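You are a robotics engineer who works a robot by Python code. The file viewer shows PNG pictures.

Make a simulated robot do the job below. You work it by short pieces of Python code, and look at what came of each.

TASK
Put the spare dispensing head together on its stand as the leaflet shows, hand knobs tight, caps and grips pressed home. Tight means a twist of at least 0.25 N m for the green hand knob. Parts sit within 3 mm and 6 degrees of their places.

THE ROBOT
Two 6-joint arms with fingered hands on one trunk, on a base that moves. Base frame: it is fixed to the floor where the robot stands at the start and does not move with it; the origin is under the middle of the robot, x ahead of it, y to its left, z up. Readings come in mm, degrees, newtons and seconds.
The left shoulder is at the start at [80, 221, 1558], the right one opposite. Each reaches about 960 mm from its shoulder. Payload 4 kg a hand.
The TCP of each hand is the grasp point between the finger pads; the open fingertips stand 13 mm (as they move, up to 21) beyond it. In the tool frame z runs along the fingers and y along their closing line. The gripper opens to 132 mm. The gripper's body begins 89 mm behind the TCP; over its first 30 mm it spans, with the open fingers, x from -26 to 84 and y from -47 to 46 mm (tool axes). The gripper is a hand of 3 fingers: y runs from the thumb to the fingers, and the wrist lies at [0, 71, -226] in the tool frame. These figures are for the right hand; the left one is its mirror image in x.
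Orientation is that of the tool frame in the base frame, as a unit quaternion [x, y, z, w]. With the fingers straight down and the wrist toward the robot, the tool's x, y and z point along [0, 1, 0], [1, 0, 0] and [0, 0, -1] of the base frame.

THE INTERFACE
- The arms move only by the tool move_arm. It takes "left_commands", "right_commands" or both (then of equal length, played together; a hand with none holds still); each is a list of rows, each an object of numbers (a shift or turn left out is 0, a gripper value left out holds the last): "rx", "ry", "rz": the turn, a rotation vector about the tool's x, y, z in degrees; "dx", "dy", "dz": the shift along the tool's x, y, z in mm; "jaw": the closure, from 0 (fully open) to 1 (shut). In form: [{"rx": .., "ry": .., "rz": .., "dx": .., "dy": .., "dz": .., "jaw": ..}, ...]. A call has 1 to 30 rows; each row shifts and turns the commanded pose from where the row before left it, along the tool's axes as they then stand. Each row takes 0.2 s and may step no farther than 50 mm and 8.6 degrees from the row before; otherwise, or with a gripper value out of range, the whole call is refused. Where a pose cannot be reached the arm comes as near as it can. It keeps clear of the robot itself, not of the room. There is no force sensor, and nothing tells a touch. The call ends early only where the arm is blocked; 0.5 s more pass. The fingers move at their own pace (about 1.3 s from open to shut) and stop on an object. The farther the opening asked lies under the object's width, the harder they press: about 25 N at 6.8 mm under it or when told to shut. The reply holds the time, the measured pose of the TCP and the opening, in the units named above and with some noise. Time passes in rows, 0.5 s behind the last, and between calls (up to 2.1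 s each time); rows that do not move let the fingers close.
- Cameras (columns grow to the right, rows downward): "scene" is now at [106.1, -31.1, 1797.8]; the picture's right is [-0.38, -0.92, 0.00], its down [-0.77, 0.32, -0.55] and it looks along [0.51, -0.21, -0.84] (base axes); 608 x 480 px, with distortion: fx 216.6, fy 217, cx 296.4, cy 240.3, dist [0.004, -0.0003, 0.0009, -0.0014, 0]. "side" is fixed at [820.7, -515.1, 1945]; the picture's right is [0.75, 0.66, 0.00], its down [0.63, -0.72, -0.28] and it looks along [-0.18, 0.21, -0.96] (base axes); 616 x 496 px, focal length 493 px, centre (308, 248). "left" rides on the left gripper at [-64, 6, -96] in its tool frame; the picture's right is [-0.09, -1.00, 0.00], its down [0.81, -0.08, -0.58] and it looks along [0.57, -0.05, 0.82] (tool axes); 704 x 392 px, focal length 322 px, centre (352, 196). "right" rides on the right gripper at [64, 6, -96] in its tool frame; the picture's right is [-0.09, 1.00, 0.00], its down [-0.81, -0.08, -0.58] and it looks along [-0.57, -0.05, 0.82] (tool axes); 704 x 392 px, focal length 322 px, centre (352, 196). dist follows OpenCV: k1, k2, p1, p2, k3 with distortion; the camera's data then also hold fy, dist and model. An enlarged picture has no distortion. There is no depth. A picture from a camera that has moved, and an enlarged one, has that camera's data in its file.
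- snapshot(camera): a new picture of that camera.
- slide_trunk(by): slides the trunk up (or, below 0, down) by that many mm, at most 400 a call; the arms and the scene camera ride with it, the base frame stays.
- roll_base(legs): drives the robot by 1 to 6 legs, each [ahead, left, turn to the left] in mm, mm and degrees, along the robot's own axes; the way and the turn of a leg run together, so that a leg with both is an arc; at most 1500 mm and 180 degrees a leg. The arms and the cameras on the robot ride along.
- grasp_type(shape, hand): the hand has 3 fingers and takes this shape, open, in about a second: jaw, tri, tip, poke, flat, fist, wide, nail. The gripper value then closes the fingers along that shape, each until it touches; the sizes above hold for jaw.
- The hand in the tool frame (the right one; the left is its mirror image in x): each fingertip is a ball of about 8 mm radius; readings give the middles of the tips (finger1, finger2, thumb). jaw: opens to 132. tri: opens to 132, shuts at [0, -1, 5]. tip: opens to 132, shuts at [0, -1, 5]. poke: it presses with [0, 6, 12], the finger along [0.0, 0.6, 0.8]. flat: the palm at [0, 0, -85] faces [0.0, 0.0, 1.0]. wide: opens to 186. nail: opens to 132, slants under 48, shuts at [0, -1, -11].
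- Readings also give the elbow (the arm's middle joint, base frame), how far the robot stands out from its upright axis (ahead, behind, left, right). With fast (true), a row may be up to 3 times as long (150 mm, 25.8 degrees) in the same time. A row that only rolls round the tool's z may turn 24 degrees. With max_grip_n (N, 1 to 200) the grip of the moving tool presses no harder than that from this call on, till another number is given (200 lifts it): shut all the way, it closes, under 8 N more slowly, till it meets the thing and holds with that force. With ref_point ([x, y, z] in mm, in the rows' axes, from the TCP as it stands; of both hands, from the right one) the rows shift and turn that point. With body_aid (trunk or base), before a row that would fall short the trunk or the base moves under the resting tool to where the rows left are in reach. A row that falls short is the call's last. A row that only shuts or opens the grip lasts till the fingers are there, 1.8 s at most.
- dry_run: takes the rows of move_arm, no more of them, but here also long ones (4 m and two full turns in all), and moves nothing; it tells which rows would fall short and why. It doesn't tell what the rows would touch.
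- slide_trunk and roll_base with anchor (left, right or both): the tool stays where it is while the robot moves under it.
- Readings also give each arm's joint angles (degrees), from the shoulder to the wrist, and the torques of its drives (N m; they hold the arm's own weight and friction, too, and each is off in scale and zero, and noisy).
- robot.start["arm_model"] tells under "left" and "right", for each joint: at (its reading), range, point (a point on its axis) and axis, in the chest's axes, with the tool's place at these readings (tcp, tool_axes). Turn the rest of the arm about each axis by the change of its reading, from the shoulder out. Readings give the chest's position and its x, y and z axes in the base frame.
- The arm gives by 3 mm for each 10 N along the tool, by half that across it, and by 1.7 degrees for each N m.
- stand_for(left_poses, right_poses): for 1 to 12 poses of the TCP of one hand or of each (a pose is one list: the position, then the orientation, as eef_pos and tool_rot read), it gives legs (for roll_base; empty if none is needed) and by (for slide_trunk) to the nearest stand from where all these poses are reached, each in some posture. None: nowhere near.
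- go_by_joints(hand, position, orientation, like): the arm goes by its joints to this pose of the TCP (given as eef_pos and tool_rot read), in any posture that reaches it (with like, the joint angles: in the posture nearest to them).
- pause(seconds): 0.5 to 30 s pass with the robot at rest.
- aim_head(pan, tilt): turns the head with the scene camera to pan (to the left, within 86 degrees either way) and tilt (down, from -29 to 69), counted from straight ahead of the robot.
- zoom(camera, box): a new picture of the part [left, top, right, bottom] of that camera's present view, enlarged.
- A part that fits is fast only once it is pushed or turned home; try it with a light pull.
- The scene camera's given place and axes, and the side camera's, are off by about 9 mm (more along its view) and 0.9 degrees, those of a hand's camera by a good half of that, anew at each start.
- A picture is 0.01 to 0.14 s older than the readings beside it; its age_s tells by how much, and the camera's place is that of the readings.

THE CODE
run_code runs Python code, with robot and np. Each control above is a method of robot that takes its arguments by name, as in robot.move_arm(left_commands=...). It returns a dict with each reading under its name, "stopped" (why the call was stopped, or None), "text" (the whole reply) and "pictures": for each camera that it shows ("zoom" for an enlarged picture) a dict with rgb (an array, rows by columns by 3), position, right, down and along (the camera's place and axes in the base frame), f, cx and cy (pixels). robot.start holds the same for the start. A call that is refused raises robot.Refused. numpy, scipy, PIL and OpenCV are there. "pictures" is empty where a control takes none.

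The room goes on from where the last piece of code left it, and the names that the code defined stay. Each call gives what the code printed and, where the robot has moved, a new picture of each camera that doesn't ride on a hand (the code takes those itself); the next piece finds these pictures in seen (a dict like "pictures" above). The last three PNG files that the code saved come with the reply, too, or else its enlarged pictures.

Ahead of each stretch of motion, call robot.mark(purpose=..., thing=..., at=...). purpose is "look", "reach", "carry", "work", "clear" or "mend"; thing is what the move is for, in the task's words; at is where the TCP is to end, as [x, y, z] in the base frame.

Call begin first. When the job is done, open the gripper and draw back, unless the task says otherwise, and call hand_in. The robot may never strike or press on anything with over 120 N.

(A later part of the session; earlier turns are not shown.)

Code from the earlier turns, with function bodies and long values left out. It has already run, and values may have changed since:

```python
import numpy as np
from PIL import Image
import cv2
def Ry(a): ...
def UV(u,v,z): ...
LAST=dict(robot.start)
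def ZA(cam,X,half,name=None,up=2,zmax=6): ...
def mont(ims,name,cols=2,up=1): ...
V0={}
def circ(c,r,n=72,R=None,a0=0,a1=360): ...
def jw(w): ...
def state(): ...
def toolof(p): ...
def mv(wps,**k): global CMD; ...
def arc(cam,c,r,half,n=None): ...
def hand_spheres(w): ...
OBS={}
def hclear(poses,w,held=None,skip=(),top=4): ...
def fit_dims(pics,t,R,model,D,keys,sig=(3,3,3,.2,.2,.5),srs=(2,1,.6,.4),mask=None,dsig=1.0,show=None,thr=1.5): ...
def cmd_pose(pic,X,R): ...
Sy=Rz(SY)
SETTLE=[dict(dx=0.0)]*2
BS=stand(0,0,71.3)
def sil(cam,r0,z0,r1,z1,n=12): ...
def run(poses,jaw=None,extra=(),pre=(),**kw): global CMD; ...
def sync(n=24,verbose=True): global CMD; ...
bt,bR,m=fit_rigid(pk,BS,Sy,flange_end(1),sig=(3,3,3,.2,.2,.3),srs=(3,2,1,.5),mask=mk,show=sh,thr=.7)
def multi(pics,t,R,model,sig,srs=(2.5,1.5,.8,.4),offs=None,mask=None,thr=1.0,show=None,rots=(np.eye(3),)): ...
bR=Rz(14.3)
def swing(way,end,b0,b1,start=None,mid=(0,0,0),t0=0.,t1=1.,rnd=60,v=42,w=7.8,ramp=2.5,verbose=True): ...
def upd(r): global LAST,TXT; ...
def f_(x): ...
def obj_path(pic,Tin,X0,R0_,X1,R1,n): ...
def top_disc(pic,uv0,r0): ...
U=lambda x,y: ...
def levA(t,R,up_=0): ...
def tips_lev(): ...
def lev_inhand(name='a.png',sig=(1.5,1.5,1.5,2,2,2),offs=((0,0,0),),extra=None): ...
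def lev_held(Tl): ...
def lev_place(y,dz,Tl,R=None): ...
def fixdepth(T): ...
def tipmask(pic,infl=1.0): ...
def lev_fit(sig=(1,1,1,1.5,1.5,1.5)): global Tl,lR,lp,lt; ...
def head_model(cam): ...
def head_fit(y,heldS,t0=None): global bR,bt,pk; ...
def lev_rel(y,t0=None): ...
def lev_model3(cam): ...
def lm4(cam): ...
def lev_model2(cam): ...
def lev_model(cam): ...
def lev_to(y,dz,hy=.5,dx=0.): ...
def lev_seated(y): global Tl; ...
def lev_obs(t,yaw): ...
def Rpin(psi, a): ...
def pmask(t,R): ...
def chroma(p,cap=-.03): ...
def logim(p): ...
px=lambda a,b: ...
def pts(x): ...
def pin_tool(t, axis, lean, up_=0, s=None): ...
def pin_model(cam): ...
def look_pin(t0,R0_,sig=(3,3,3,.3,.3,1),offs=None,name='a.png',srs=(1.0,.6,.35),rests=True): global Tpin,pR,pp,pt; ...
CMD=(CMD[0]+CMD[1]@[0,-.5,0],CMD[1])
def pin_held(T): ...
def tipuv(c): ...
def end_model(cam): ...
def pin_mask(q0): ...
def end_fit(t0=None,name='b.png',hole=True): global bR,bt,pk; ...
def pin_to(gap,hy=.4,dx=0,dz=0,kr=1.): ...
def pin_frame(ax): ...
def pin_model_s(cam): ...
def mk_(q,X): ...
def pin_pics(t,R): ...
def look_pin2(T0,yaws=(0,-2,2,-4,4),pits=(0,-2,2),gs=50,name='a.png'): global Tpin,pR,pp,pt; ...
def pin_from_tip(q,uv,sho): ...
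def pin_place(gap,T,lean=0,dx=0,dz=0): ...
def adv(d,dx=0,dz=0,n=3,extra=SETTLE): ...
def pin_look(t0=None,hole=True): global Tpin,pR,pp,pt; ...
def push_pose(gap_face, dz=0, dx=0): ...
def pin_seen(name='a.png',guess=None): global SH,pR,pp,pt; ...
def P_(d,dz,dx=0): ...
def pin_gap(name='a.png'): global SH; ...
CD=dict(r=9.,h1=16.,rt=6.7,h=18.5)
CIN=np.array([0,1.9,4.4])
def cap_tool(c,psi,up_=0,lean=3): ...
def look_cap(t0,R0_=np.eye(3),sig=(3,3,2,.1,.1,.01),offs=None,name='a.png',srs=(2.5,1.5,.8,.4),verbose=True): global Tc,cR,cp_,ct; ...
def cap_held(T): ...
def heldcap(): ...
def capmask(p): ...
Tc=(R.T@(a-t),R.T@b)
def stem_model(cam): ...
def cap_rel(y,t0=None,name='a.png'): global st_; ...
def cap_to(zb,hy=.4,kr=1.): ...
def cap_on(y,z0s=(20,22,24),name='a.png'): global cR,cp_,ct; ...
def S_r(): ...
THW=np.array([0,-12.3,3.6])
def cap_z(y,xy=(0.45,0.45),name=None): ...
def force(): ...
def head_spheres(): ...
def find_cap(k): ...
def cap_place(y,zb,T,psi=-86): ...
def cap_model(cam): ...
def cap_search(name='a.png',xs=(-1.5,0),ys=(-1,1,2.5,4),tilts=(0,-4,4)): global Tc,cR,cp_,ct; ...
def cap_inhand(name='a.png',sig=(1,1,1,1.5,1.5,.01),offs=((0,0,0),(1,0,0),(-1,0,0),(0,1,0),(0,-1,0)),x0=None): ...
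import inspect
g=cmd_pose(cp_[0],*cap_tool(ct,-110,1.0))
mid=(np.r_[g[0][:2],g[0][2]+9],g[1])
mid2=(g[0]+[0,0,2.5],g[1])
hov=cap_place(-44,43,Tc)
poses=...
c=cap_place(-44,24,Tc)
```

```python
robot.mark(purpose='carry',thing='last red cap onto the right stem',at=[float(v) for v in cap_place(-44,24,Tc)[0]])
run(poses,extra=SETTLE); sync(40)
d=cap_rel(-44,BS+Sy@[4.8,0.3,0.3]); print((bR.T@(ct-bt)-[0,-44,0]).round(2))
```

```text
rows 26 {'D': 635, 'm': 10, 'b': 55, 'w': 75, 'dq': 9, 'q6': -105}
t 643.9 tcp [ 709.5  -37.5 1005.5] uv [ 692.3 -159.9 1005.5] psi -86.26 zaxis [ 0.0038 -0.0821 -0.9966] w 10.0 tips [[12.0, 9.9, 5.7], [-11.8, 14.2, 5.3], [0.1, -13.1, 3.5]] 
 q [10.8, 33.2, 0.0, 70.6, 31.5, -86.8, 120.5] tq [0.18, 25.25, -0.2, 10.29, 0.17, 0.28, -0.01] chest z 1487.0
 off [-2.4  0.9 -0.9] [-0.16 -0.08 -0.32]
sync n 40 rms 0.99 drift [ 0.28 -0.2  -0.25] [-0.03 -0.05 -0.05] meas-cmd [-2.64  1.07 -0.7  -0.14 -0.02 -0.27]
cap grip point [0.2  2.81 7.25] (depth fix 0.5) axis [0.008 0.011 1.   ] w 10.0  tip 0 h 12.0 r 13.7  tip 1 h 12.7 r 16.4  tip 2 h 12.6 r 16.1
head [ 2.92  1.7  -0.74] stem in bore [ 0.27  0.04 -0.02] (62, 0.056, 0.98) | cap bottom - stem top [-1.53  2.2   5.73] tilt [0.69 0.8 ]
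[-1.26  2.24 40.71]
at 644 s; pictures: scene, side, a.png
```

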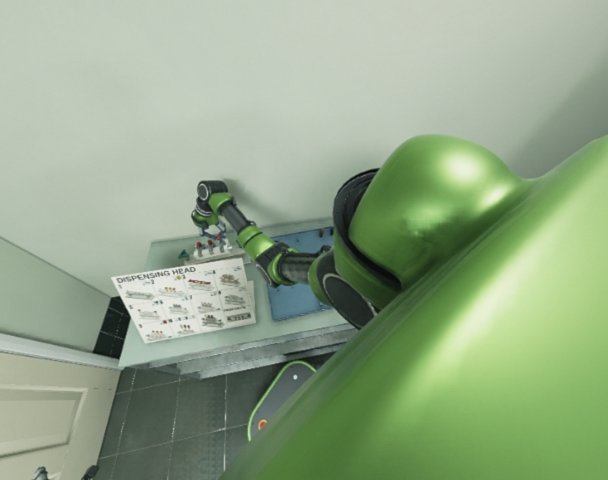

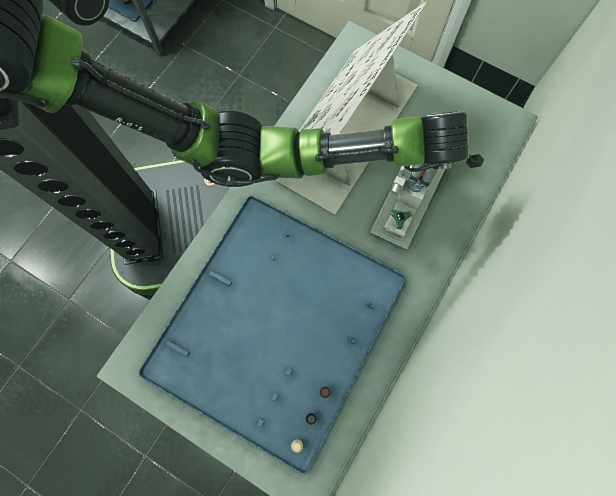

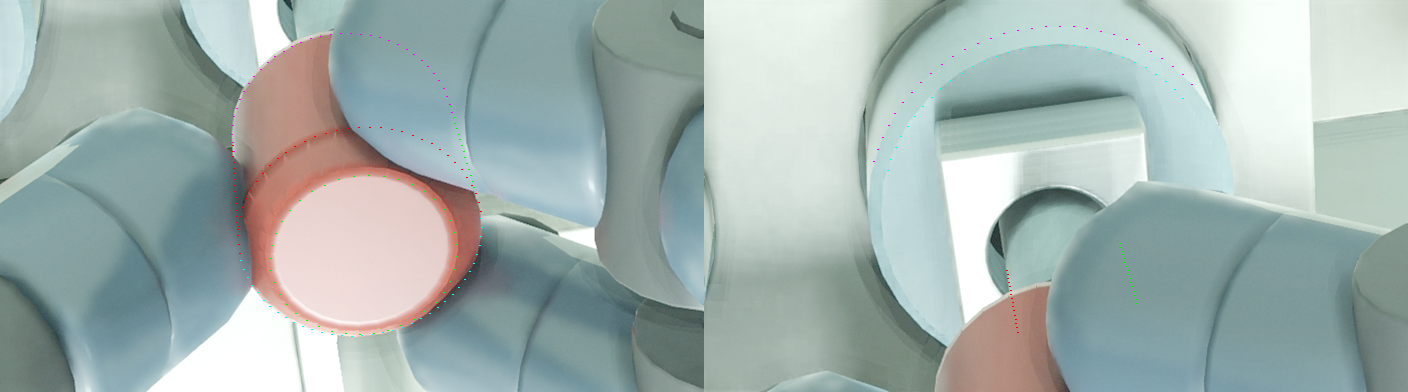

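```python
c=cap_to(37.3,hy=.4,kr=.5); print((c[0]-CMD[0]).round(2))
run([c],extra=SETTLE)
d=cap_rel(-44,bt); print((bR.T@(ct-bt)-[0,-44,0]).round(2))
```

```text
[ 0.89 -1.46 -3.7 ]
rows 3 {'D': 635, 'm': 29, 'b': 55, 'w': 75, 'dq': 0, 'q6': -86}
t 644.7 tcp [ 710.8  -38.8 1002.7] uv [ 693.3 -161.4 1002.7] psi -86.16 zaxis [ 0.0047 -0.0719 -0.9974] w 10.0 tips [[12.0, 9.9, 5.7], [-11.8, 14.2, 5.3], [0.1, -13.1, 3.5]] 
 q [11.1, 33.0, 0.0, 70.2, 31.9, -86.2, 119.8] tq [-0.15, 24.9, -0.08, 10.29, 0.21, 0.23, 0.03] chest z 1487.0
 off [-2.2  1.2  0.2] [-0.03  0.18 -0.15]
cap grip point [0.2  2.52 7.47] (depth fix 1.4) axis [0.005 0.02  1.   ] w 10.0  tip 0 h 12.1 r 13.9  tip 1 h 12.8 r 16.7  tip 2 h 13.1 r 15.8
head [ 3.56  0.87 -0.16] stem in bore [ 0.24  0.15 -0.01] (59, 0.064, 1.0) | cap bottom - stem top [0.36 0.91 1.99] tilt [0.68 1.55]
[ 0.6   1.06 36.98]
at 645 s; pictures: scene, side, a.png
```

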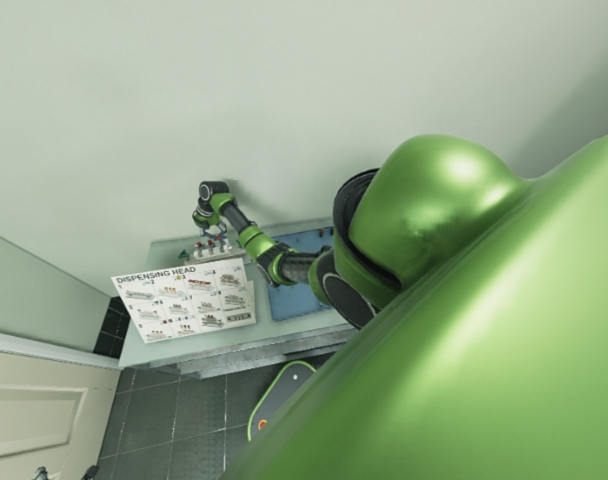

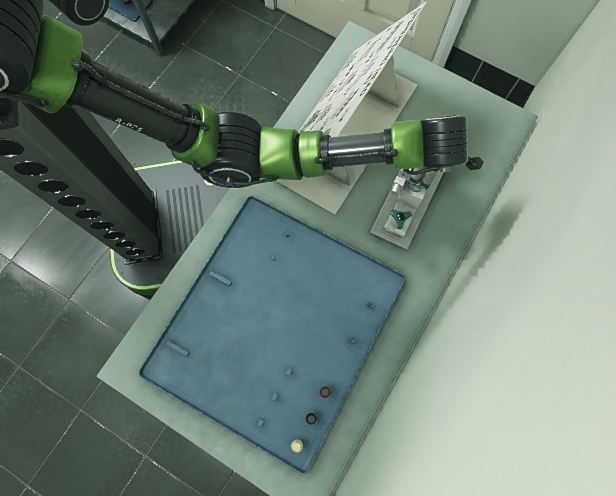

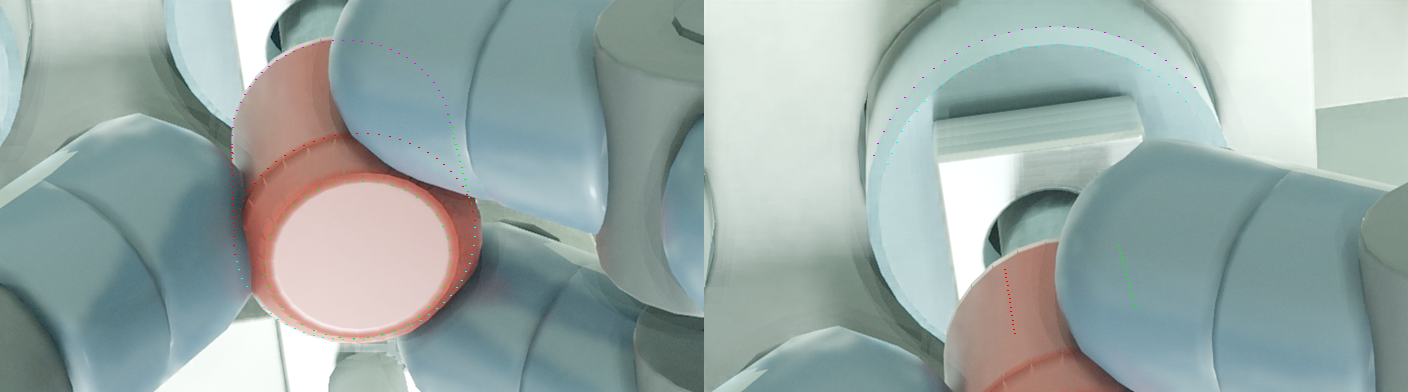

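```python
tqA=np.array(LAST['right_joint torques'])
c1=(CMD[0]+Sy@[-0.3,-0.9,-0.6],CMD[1]); c2=(c1[0]+[0,0,-3],CMD[1]); c3=(c1[0]+[0,0,-6.5],CMD[1])
run([c1,c2,c3],extra=SETTLE); print('F',force().round(1))
d=cap_rel(-44,bt); print((bR.T@(ct-bt)-[0,-44,0]).round(2))
```

```text
rows 5 {'D': 637, 'm': 29, 'b': 53, 'w': 75, 'dq': 0, 'q6': -86}
t 645.7 tcp [712.1 -40.5 995.2] uv [ 694.3 -163.3  995.2] psi -86.16 zaxis [ 0.0047 -0.0719 -0.9974] w 10.1 tips [[12.0, 9.9, 5.7], [-11.8, 14.2, 5.3], [0.1, -13.1, 3.5]] 
 q [11.3, 32.8, 0.0, 69.4, 32.0, -85.5, 119.1] tq [0.79, 24.49, -0.07, 9.71, 0.12, 0.32, -0.05] chest z 1487.0
 off [-0.9  0.5 -0.2] [-0.03  0.18 -0.15]
F [0.8 0.1 1.3]
cap grip point [0.2  2.91 8.88] (depth fix 2.4) axis [-0.041 -0.014  0.999] w 10.1  tip 0 h 13.0 r 13.7  tip 1 h 15.1 r 16.1  tip 2 h 14.2 r 16.4
head [3.75 0.62 0.55] stem in bore [ 0.45 -0.32 -0.01] (56, 0.06, 1.0) | cap bottom - stem top [ 0.53 -0.7  -6.03] tilt [-2.8   0.14]
[ 0.99 -1.02 28.95]
at 646 s; pictures: scene, side, a.png
```

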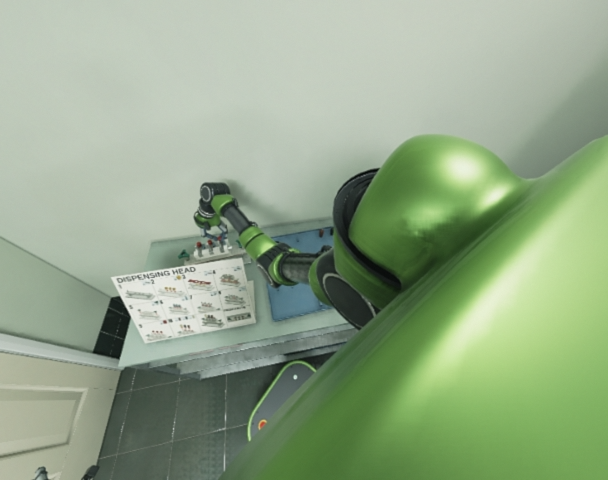

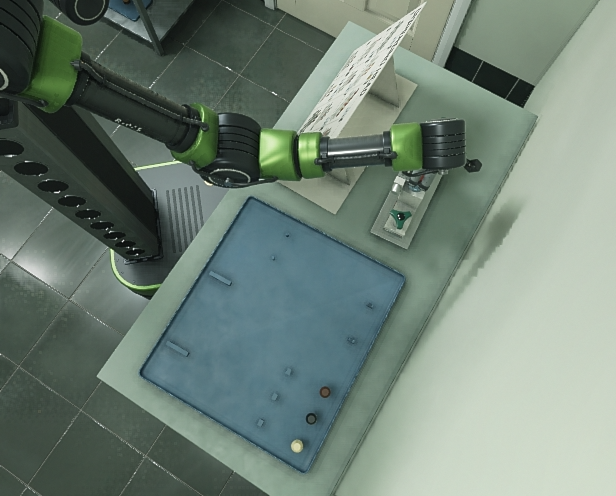

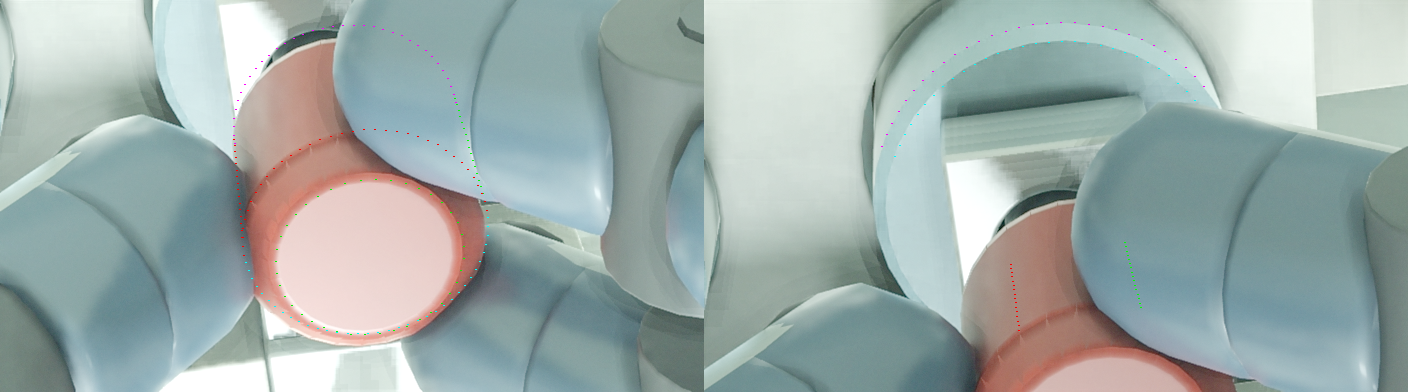

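```python
c1=(CMD[0]+Sy@[-0.3,0.3,-2.5],CMD[1]); c2=(c1[0]+[0,0,-3],CMD[1])
run([c1,c2],extra=SETTLE); print('F',force().round(1))
robot.mark(purpose='work',thing='press the right red cap home',at=[float(v) for v in CMD[0]+Sy@[0,-13,4]])
upd(robot.move_arm(right_commands=[dict(jaw=jw(19))])); state()
e=cap_on(-44,name='a.png')
```

```text
rows 4 {'D': 639, 'm': 31, 'b': 52, 'w': 76, 'dq': 0, 'q6': -84}
t 646.6 tcp [711.5 -39.5 990.7] uv [ 693.9 -162.2  990.7] psi -86.16 zaxis [ 0.0047 -0.0719 -0.9974] w 10.1 tips [[12.0, 9.9, 5.7], [-11.5, 13.1, 4.3], [0.1, -13.1, 3.5]] 
 q [11.3, 32.7, 0.0, 68.8, 32.1, -84.9, 118.7] tq [0.55, 24.21, -0.12, 10.11, 0.09, 0.27, -0.02] chest z 1487.0
 off [-1.1  1.3  0.8] [-0.03  0.18 -0.15]
F [0.5 0.4 0.8]
t 647.6 tcp [711.5 -39.7 990.6] uv [ 693.9 -162.4  990.6] psi -86.16 zaxis [ 0.0047 -0.0719 -0.9974] w 18.4 tips [[12.3, 14.7, 5.4], [-12.3, 17.9, 4.2], [0.1, -18.0, 4.8]] 
 q [11.3, 32.7, 0.0, 68.8, 32.1, -84.9, 118.7] tq [0.18, 25.36, -0.06, 10.01, 0.2, 0.28, 0.0] chest z 1487.0
head [4.18 0.02 0.27] cap bottom [ 0.57 -0.23 20.54] tilt [-0.28  0.61] (140, 0.056, 0.86)
 tips over the cap top [[11.7, -13.0, -1.9], [-12.9, -15.9, -0.1], [-0.2, 19.8, -3.4]]
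at 648 s; pictures: scene, side, a.png
```

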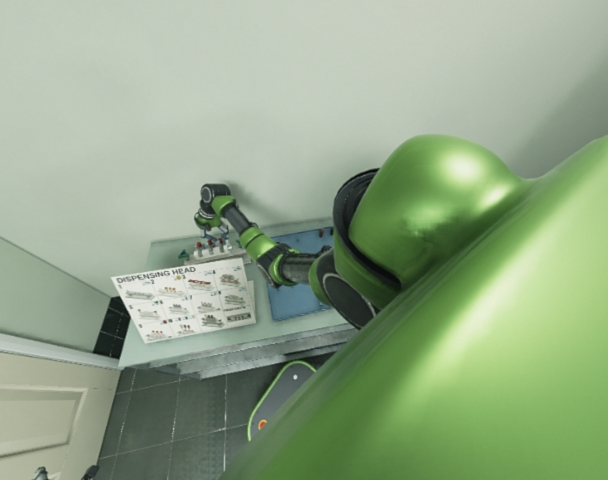

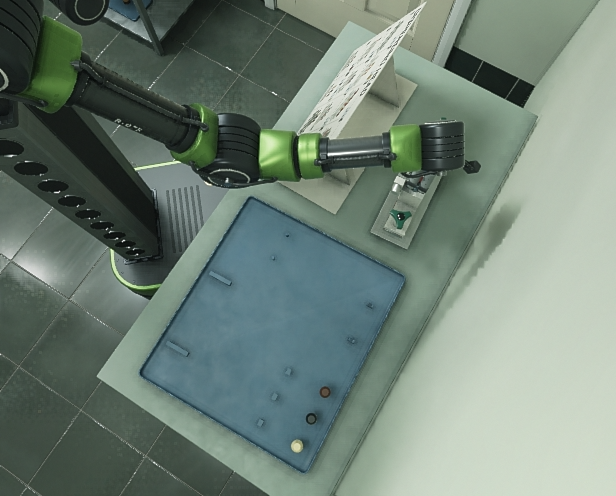

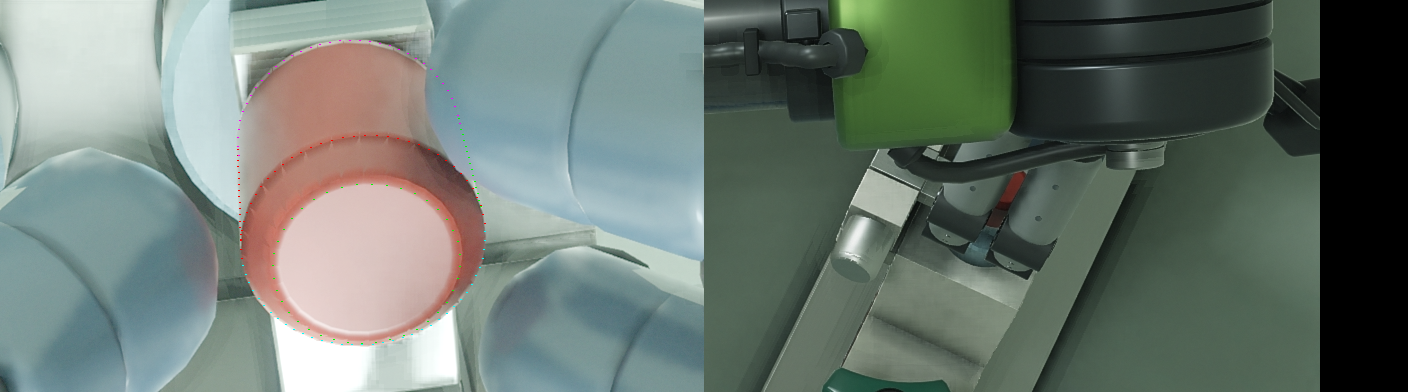

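```python
t,R=toolof(cp_[0]); top=ct+bR@[0,0,CD['h']]
g=cmd_pose(cp_[0],top+[0,0,13.8]-R@THW,R); print((Sy.T@(g[0]-CMD[0])).round(1))
c1=(np.r_[(CMD[0]+Sy@[0,-1,0])[:2],g[0][2]-3],CMD[1])
c2=(g[0]+Sy@[0.7,-0.7,.7],CMD[1])
run([c1,c2],jaw=[jw(19),jw(8)],extra=SETTLE)
tqA=np.array(LAST['right_joint torques'])
e=cap_on(-44,name='a.png')
```

```text
[  0.4 -14.2  15.6]
rows 4 {'D': 634, 'm': 28, 'b': 55, 'w': 73, 'dq': 2, 'q6': -87}
t 648.7 tcp [ 717.   -56.8 1005.8] uv [ 696.3 -180.2 1005.8] psi -86.16 zaxis [ 0.0047 -0.0719 -0.9974] w 7.8 tips [[12.3, 11.4, 4.9], [-12.3, 12.1, 5.8], [-0.1, -13.6, 3.2]] 
 q [12.8, 31.8, 0.0, 72.8, 32.4, -88.3, 119.2] tq [0.37, 25.28, -0.11, 9.75, 0.16, 0.34, -0.04] chest z 1487.0
 off [-0.3 -1.9 -0.4] [-0.03  0.18 -0.15]
head [ 4.72  1.74 -1.42] cap bottom [ 0.56 -0.24 20.5 ] tilt [-0.21  0.55] (123, 0.044, 0.91)
 tips over the cap top [[12.3, -26.2, 13.9], [-12.4, -26.7, 13.3], [0.1, -1.0, 13.9]]
at 649 s; pictures: scene, side, a.png
```

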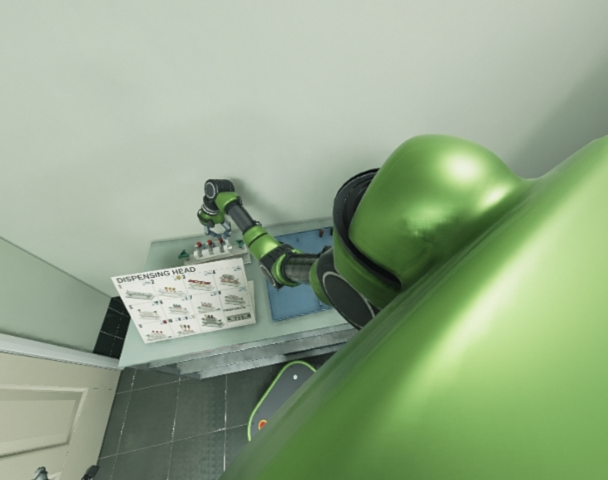

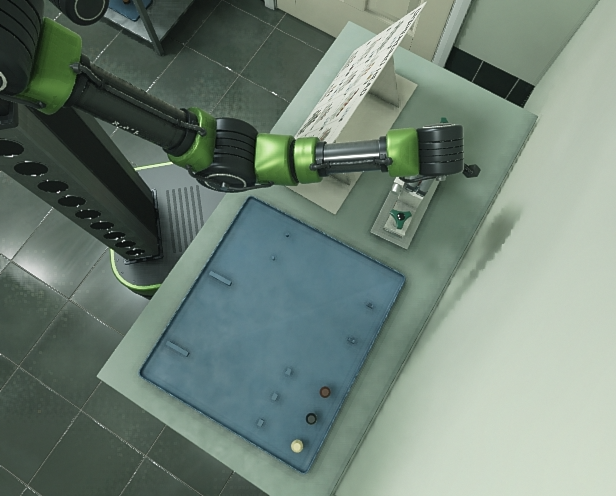

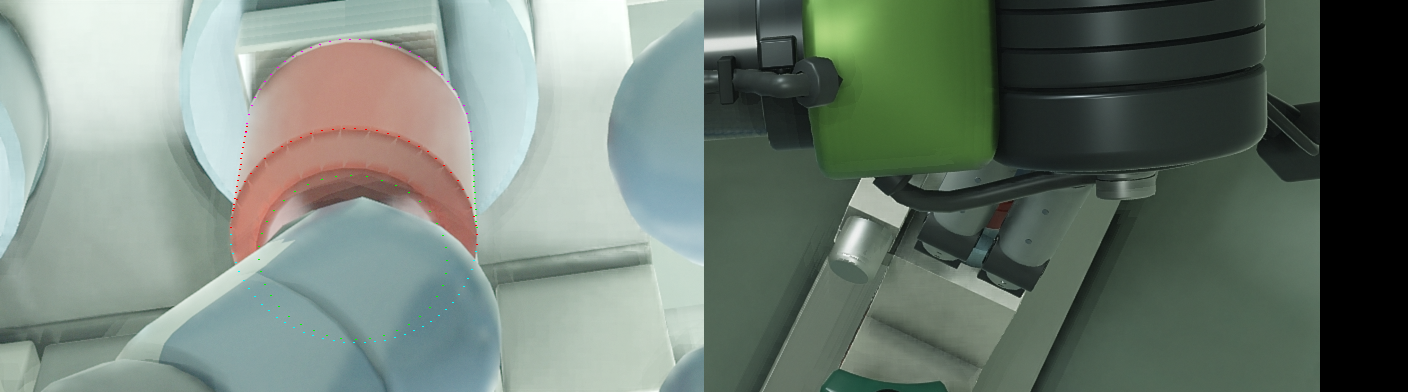

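```python
run([(CMD[0]+[0,0,-z],CMD[1]) for z in(3,7.5,12,15.3,17.3)],extra=SETTLE)
print('F',force().round(1))
sh=cap_z(-44,xy=(0.5,-0.2)); mont(sh,'a.png',2,1)
```

```text
rows 7 {'D': 635, 'm': 28, 'b': 55, 'w': 73, 'dq': 1, 'q6': -87}
t 650.6 tcp [ 717.   -52.4 1000.8] uv [ 697.1 -175.9 1000.8] psi -86.06 zaxis [ 0.0075 -0.0615 -0.9981] w 7.0 tips [[12.3, 11.4, 4.9], [-12.3, 12.1, 5.8], [-0.2, -10.5, 3.2]] 
 q [12.7, 32.3, 0.0, 70.7, 32.9, -86.5, 118.1] tq [1.55, 11.43, -0.16, 0.42, -0.81, 0.18, -0.2] chest z 1485.5
 off [-0.3  2.5 11.9] [ 0.57  0.02 -0.02]
F [ 1.8 -2.4 24.8]
cap z [ 0.56  0.   18.9 ] (67, 0.075, 0.84) piston [ 0.05  0.17 -3.86] cap-piston 22.76 head [4.29 0.57 0.07]
at 651 s; pictures: scene, side, a.png
```

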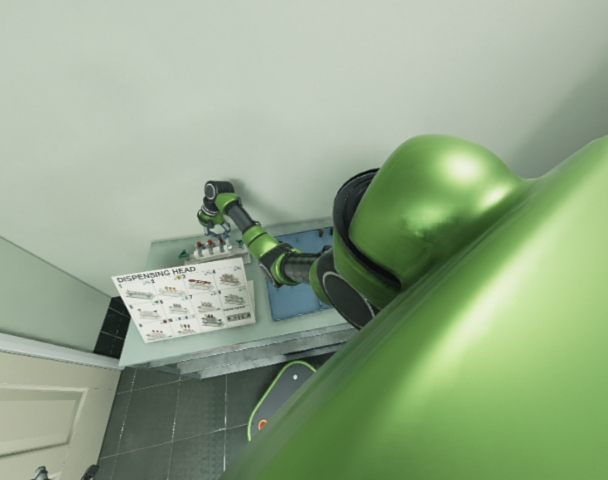

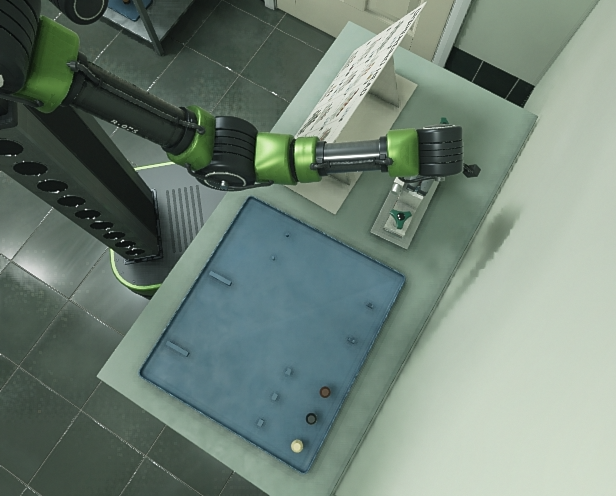

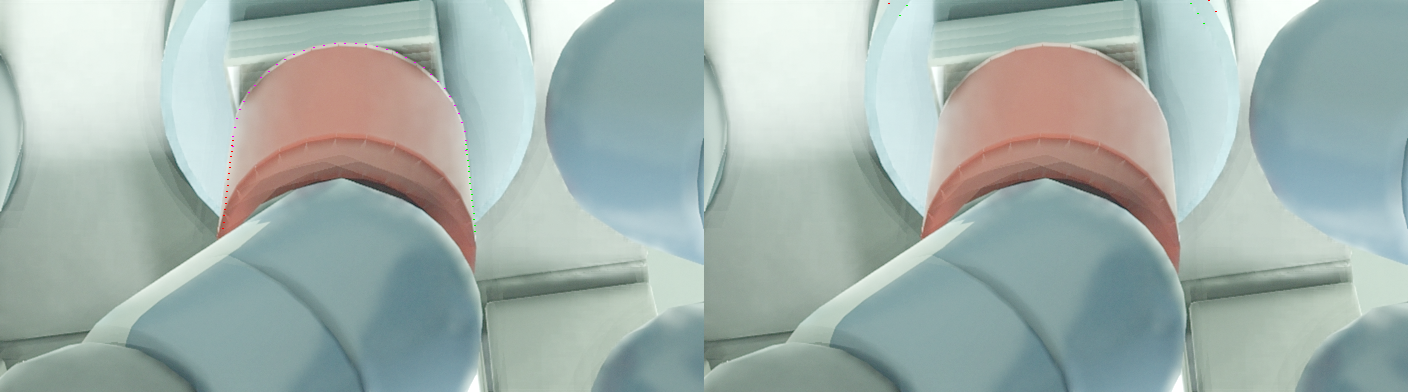

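```python
z1=robot.zoom(camera='scene',box=[105,255,262,345])['pictures']['zoom']
z2=robot.zoom(camera='scene',box=[165,305,225,345])['pictures']['zoom']
z3=ZA('side',np.array([855.7,-554.3,850]),85)
Image.fromarray(z1['rgb']).resize((1216,int(1216*z1['rgb'].shape[0]/z1['rgb'].shape[1])),Image.BICUBIC).save('a.png')
mont([z2['rgb']],'b.png',1,1); mont([z3['rgb']],'c.png',1,1)
print([ (k,type(globals()[k])) for k in ['VG','VG2','VG3','VB','VC']], type(V0), list(V0.keys()) if isinstance(V0,dict) else None)
```

```text
[('VG', <class 'dict'>), ('VG2', <class 'dict'>), ('VG3', <class 'dict'>), ('VB', <class 'dict'>), ('VC', <class 'dict'>)] <class 'dict'> ['noz1', 'noz2', 'noz3', 'body_b1', 'body_b2', 'body_b3', 'body_h1', 'gask_b3', 'gask_h2', 'cap1', 'pis3', 'lev', 'pin', 'lug', 'pis3b', 'pis3c', 'black', 'lev1']
at 651 s; pictures: a.png, b.png, c.png
```

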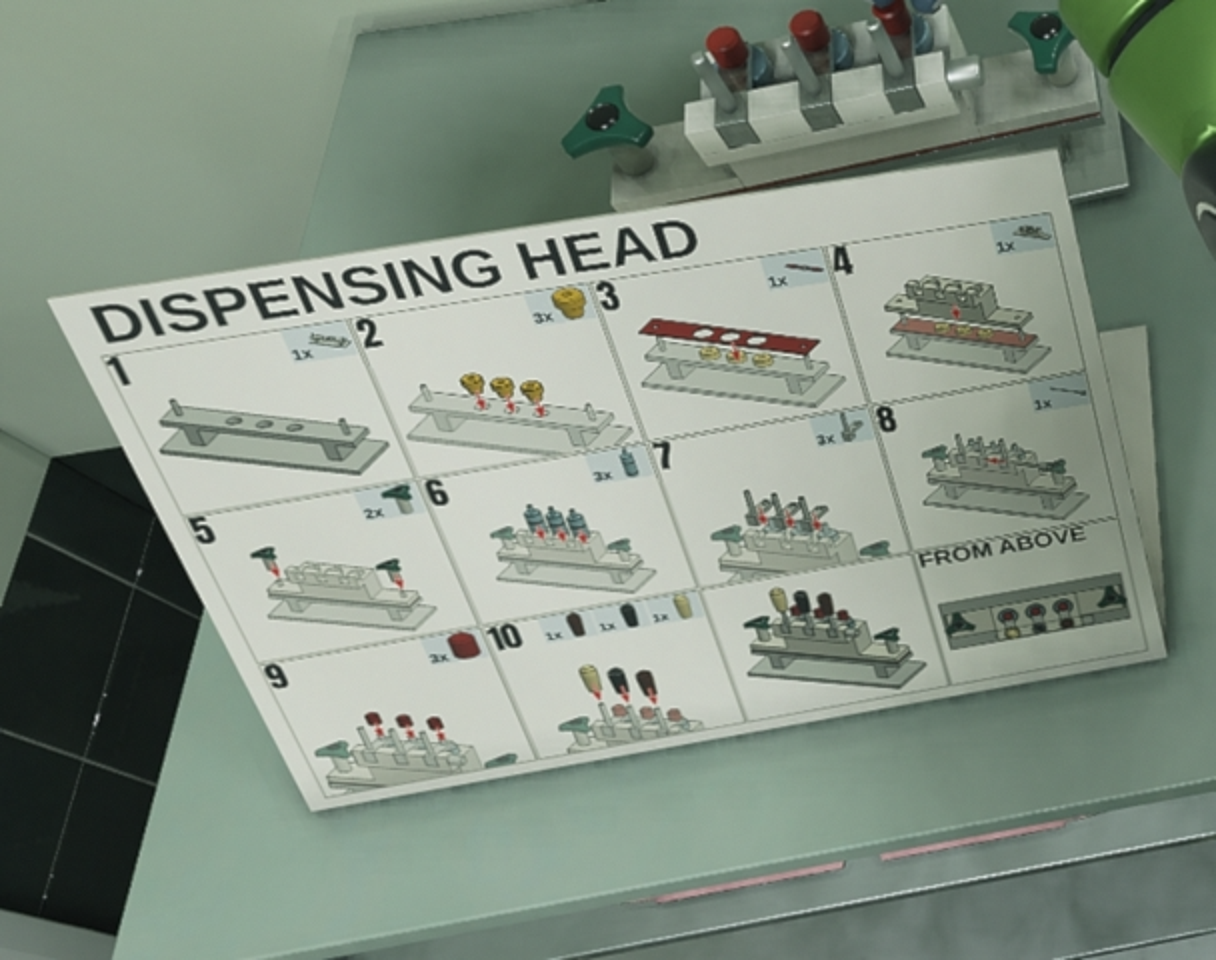

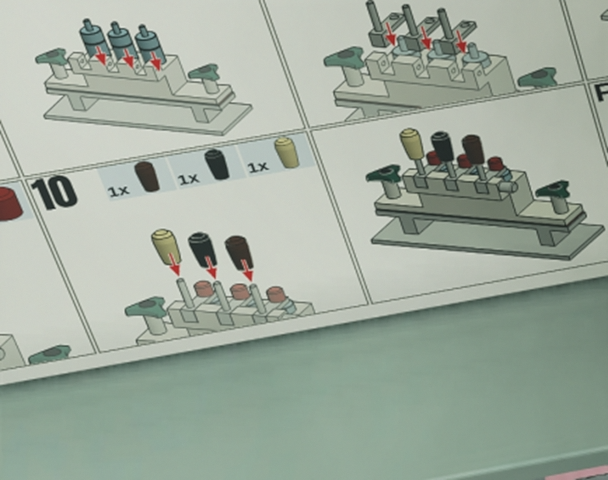

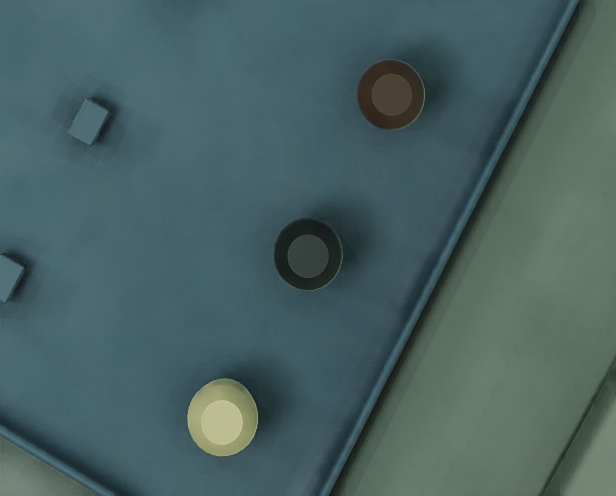

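```python
ims=[]
for nm in ['VG','VG2','VG3','VB','VC']:
    v=globals()[nm]; print(nm, list(v.keys()) if 'rgb' not in v else (v['rgb'].shape, np.round(v['position']), np.round(v['along'],2), round(v['f'])))
    if 'rgb' in v: ims.append(v['rgb'])
v=V0['black']; print(type(v))
if isinstance(v,dict) and 'rgb' in v: ims.append(v['rgb']); print(np.round(v['position']))
ims=[cv2.resize(np.asarray(i),(704,392)) if np.asarray(i).shape[:2]!=(392,704) else i for i in ims]
mont(ims,'a.png',2,1)
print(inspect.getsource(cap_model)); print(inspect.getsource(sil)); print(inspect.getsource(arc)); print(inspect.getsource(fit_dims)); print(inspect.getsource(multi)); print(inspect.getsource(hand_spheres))
```

```text
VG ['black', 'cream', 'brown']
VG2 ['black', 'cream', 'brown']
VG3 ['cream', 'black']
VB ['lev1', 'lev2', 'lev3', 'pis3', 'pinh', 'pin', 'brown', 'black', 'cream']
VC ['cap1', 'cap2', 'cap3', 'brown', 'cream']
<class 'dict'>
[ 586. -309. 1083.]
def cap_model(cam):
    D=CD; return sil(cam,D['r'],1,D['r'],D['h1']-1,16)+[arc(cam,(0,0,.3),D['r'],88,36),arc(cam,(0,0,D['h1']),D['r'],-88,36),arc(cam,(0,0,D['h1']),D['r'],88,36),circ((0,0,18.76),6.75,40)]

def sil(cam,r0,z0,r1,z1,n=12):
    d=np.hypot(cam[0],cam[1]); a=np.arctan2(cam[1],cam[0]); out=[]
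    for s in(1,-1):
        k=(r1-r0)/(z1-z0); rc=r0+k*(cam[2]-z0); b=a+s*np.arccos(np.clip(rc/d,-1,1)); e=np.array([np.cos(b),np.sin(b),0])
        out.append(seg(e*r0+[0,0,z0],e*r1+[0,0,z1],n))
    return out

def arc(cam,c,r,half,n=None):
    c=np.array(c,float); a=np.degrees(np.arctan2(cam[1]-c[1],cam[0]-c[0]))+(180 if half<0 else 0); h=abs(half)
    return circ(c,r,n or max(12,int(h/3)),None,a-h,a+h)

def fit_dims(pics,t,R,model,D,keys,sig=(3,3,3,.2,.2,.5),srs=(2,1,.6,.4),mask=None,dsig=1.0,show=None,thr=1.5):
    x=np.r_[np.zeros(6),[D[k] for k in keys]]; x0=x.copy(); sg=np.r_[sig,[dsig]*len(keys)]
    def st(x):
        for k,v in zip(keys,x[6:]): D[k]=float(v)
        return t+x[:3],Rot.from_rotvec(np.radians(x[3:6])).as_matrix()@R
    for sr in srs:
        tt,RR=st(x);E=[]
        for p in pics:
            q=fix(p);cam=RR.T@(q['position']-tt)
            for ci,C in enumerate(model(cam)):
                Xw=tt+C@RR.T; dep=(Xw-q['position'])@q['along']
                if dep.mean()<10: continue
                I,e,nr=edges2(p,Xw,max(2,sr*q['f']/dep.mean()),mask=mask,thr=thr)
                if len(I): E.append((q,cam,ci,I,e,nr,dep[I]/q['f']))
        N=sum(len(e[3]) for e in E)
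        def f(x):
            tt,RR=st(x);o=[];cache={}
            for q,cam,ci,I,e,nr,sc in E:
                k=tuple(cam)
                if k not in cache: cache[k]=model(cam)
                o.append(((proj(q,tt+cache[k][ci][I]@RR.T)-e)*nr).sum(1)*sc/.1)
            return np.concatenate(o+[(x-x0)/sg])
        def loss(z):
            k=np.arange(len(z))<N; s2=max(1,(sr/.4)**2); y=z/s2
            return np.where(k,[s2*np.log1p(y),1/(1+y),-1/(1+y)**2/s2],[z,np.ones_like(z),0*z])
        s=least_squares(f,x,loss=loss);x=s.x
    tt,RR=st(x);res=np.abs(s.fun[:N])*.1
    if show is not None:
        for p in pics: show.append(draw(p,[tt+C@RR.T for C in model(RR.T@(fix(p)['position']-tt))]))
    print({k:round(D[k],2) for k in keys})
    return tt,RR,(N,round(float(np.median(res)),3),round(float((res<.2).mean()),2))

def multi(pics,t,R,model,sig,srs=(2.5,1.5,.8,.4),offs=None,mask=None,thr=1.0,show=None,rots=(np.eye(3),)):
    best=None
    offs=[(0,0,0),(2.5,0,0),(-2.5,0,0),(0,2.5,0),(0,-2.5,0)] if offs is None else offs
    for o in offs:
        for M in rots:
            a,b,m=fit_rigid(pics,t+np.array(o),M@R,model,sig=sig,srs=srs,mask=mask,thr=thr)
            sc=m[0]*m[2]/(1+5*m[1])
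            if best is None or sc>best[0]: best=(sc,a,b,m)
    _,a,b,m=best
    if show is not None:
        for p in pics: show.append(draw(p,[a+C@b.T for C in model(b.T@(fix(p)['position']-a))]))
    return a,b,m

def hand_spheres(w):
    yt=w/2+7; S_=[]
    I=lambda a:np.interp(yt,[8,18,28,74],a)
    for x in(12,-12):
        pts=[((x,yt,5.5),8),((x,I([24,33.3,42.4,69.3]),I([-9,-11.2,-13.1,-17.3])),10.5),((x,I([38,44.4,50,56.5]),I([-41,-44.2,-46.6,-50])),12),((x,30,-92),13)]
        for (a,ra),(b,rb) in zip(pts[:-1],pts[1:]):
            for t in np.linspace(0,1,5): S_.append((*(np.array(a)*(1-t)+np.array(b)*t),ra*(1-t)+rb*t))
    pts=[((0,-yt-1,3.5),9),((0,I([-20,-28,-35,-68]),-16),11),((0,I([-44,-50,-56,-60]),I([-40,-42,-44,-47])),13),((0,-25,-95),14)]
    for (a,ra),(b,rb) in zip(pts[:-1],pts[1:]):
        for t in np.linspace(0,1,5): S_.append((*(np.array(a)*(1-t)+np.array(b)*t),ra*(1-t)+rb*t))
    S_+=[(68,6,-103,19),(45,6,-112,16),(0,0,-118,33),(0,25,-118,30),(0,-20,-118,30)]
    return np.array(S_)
at 651 s; pictures: a.png
```

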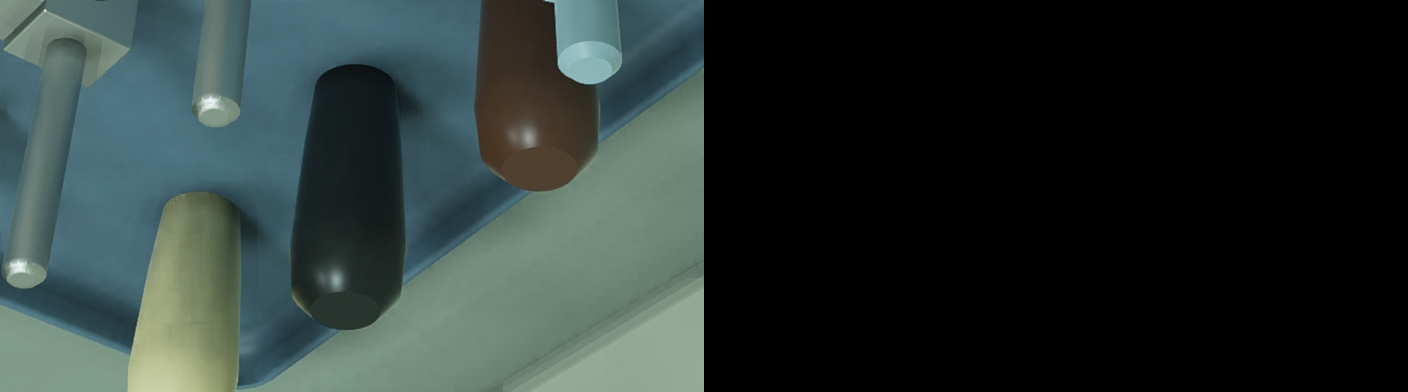

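```python
GV={k:[] for k in('cream','black','brown')}
for nm in ['VG','VG2','VG3','VB','VC']:
    for k in GV:
        v=globals()[nm].get(k)
        if v is not None:
            GV[k].append(v); print(nm,k,np.asarray(v['rgb']).shape,np.round(v['position']),round(v['f']))
GV['black'].append(V0['black'])
ims=[cv2.resize(np.asarray(v['rgb']),(469,261),interpolation=cv2.INTER_AREA) for k in GV for v in GV[k]]
rows=[np.hstack((ims[i:i+3]+[ims[0]*0]*3)[:3]) for i in range(0,len(ims),3)]
Image.fromarray(np.vstack(rows)).save('a.png'); print([len(GV[k]) for k in GV])
```

```text
VG cream (392, 704, 3) [ 700. -589. 1005.] 1438
VG black (392, 704, 3) [ 700. -589. 1005.] 1437
VG brown (392, 704, 3) [ 700. -589. 1005.] 1434
VG2 cream (392, 704, 3) [ 709. -649. 1003.] 1447
VG2 black (392, 704, 3) [ 709. -649. 1003.] 1443
VG2 brown (392, 704, 3) [ 709. -649. 1003.] 1438
VG3 cream (392, 704, 3) [ 710. -648.  939.] 1100
VG3 black (392, 704, 3) [ 710. -648.  939.] 1099
VB cream (392, 704, 3) [ 609. -480. 1055.] 1936
VB black (392, 704, 3) [ 609. -480. 1055.] 1934
VB brown (392, 704, 3) [ 609. -480. 1055.] 1934
VC cream (392, 704, 3) [ 784. -459. 1052.] 1728
VC brown (392, 704, 3) [ 784. -459. 1052.] 1402
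[5, 5, 4]
at 651 s; pictures: a.png
```

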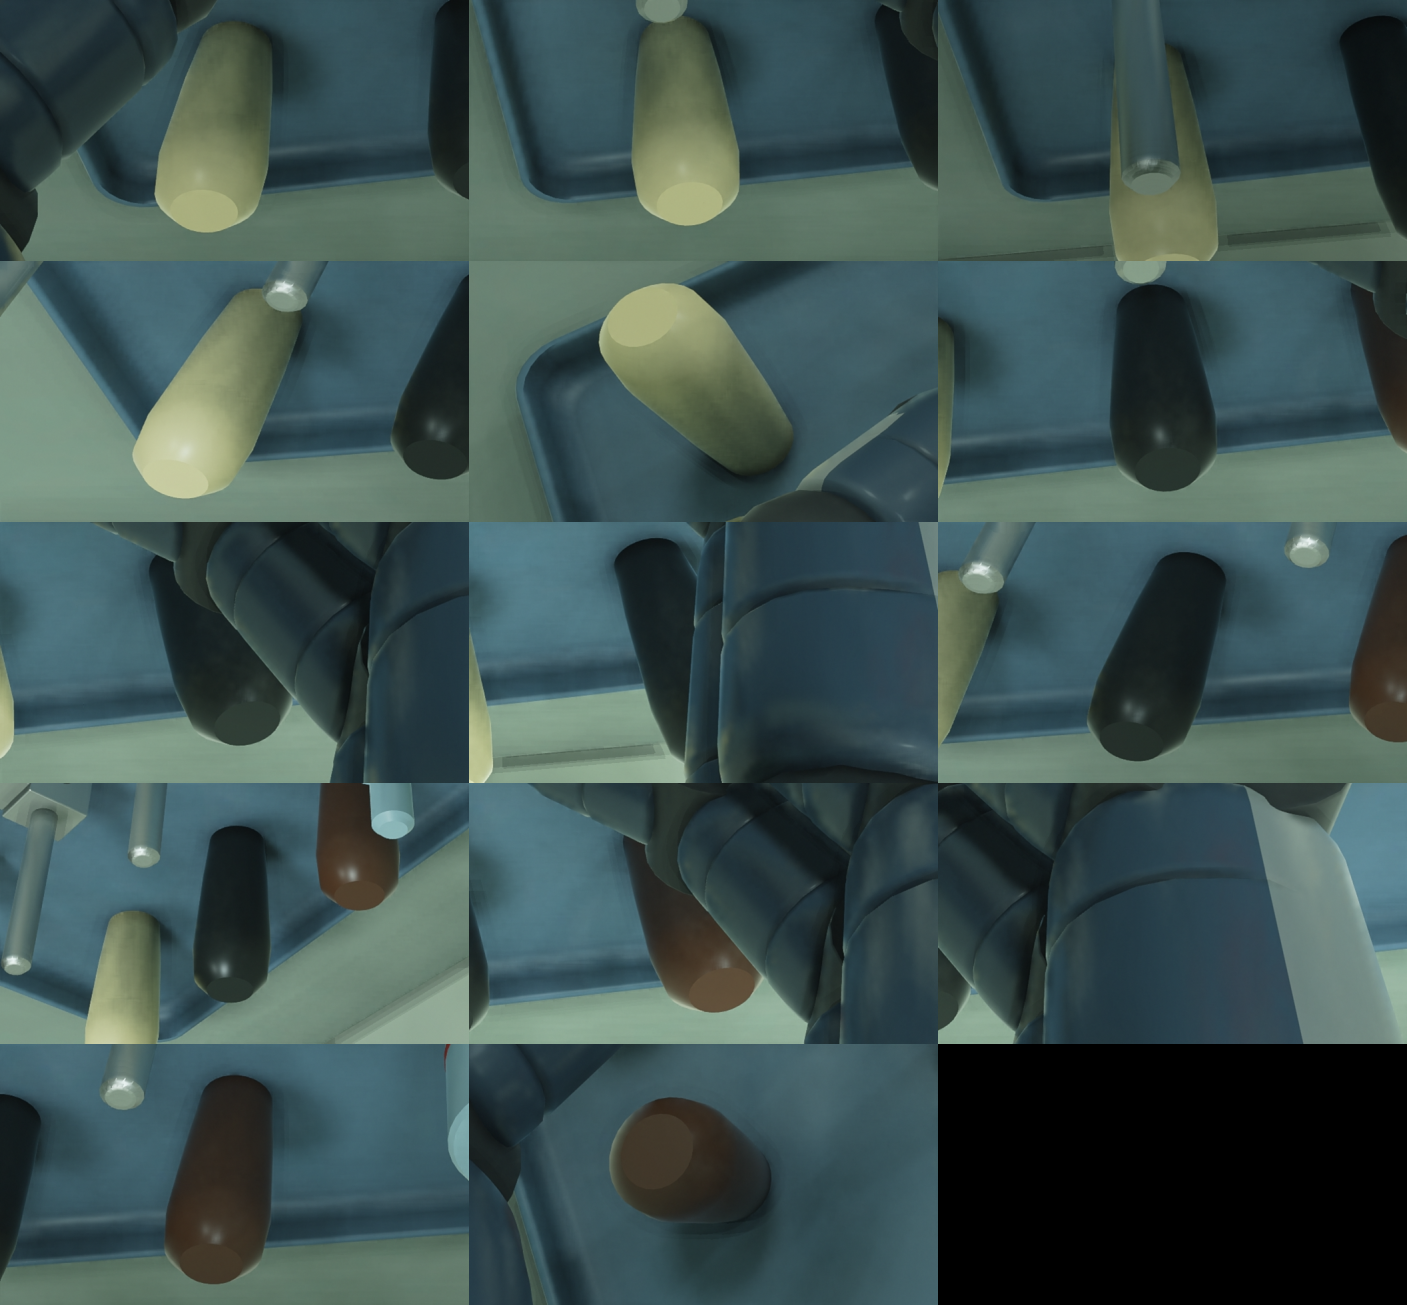

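```python
GD=dict(r0=8.5,r1=11.8,z1=33.,r2=11.,z2=43.,r3=7.,z3=47.5)
GRIPS={'brown':np.array([842.5,-496,827.5]),'black':np.array([855.7,-554.3,827.5]),'cream':np.array([868.5,-612.2,827.5])}
def grip_model(cam,D=None):
    D=GD if D is None else D; L=lambda a,b,t:a+(b-a)*t
    out=sil(cam,L(D['r0'],D['r1'],.04),D['z1']*.04,L(D['r0'],D['r1'],.97),D['z1']*.97,30)
    out+=sil(cam,L(D['r1'],D['r2'],.1),L(D['z1'],D['z2'],.1),L(D['r1'],D['r2'],.9),L(D['z1'],D['z2'],.9),10)
    out+=[arc(cam,(0,0,0),D['r0'],75,30),circ((0,0,D['z3']),D['r3'],44)]
    # far part of the shoulder ring, where it shows beside the top cone
    d=np.hypot(cam[0],cam[1]); a=np.degrees(np.arctan2(cam[1],cam[0]))
    k=(D['r3']-D['r2'])/(D['z3']-D['z2']); rc=D['r2']+k*(cam[2]-D['z2']); b=np.degrees(np.arccos(np.clip(rc/d,-1,1)))
    b=max(b,104)
    out+=[circ((0,0,D['z2']),D['r2'],16,None,a+100,a+b-2),circ((0,0,D['z2']),D['r2'],16,None,a-b+2,a-100)]
    return out
use=[('cream',0),('cream',1),('cream',3),('cream',4),('black',0),('black',3),('black',4),('brown',2),('brown',3)]
sh=[];res=[]
for k,i in use:
    p=logim(GV[k][i]); D=dict(GD); 
    t,R,m=multi([p],GRIPS[k]+[2,0,-1.5],np.eye(3),grip_model,(4,4,1,.05,.05,.01),srs=(3,2,1),thr=.7)
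    t,R,m=fit_dims([p],t,R,lambda c:grip_model(c,D),D,list(D),sig=(3,3,.3,.05,.05,.01),srs=(1.5,1,.6,.4),dsig=1.5,show=sh,thr=.7)
    print(k,t.round(1),m); res.append(list(D.values()))
print(np.median(res,0).round(2))
ims=[cv2.resize(np.asarray(s),(469,261),interpolation=cv2.INTER_AREA) for s in sh]
mont(sh[:4],'a.png',2,1); mont(sh[4:8],'b.png',2,1)
```

```text
{'r0': 8.72, 'r1': 11.48, 'z1': 34.33, 'r2': 10.42, 'z2': 43.9, 'r3': 6.66, 'z3': 47.68}
cream [ 860.7 -614.2  836. ] (183, 0.033, 0.97)
{'r0': 8.88, 'r1': 11.55, 'z1': 35.19, 'r2': 10.54, 'z2': 43.95, 'r3': 6.71, 'z3': 47.8}
cream [ 861.1 -618.5  834.4] (175, 0.03, 0.95)
{'r0': 8.85, 'r1': 11.58, 'z1': 35.45, 'r2': 10.52, 'z2': 44.48, 'r3': 6.69, 'z3': 48.33}
cream [ 858.5 -609.4  834.9] (169, 0.029, 0.95)
{'r0': 8.93, 'r1': 11.72, 'z1': 35.44, 'r2': 10.66, 'z2': 45.13, 'r3': 7.12, 'z3': 48.0}
cream [ 868.9 -610.6  833.9] (159, 0.056, 0.96)
{'r0': 8.53, 'r1': 11.52, 'z1': 34.71, 'r2': 10.49, 'z2': 44.35, 'r3': 6.76, 'z3': 49.1}
black [ 851.8 -558.2  831.8] (183, 0.034, 0.99)
{'r0': 8.66, 'r1': 11.36, 'z1': 33.2, 'r2': 10.78, 'z2': 43.96, 'r3': 6.74, 'z3': 49.05}
black [ 848.6 -554.2  832.4] (182, 0.047, 0.96)
{'r0': 8.87, 'r1': 11.42, 'z1': 34.16, 'r2': 10.82, 'z2': 44.31, 'r3': 8.2, 'z3': 48.66}
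black [ 850.6 -550.9  832.4] (163, 0.071, 0.98)
{'r0': 8.6, 'r1': 11.52, 'z1': 35.55, 'r2': 10.52, 'z2': 43.61, 'r3': 6.7, 'z3': 48.49}
brown [ 834.1 -497.4  834.5] (184, 0.034, 0.98)
{'r0': 8.85, 'r1': 11.54, 'z1': 33.18, 'r2': 10.53, 'z2': 44.05, 'r3': 6.75, 'z3': 47.69}
brown [ 843.8 -496.9  835.8] (178, 0.039, 0.94)
[ 8.85 11.52 34.71 10.53 44.05  6.74 48.33]
at 651 s; pictures: a.png, b.png
```

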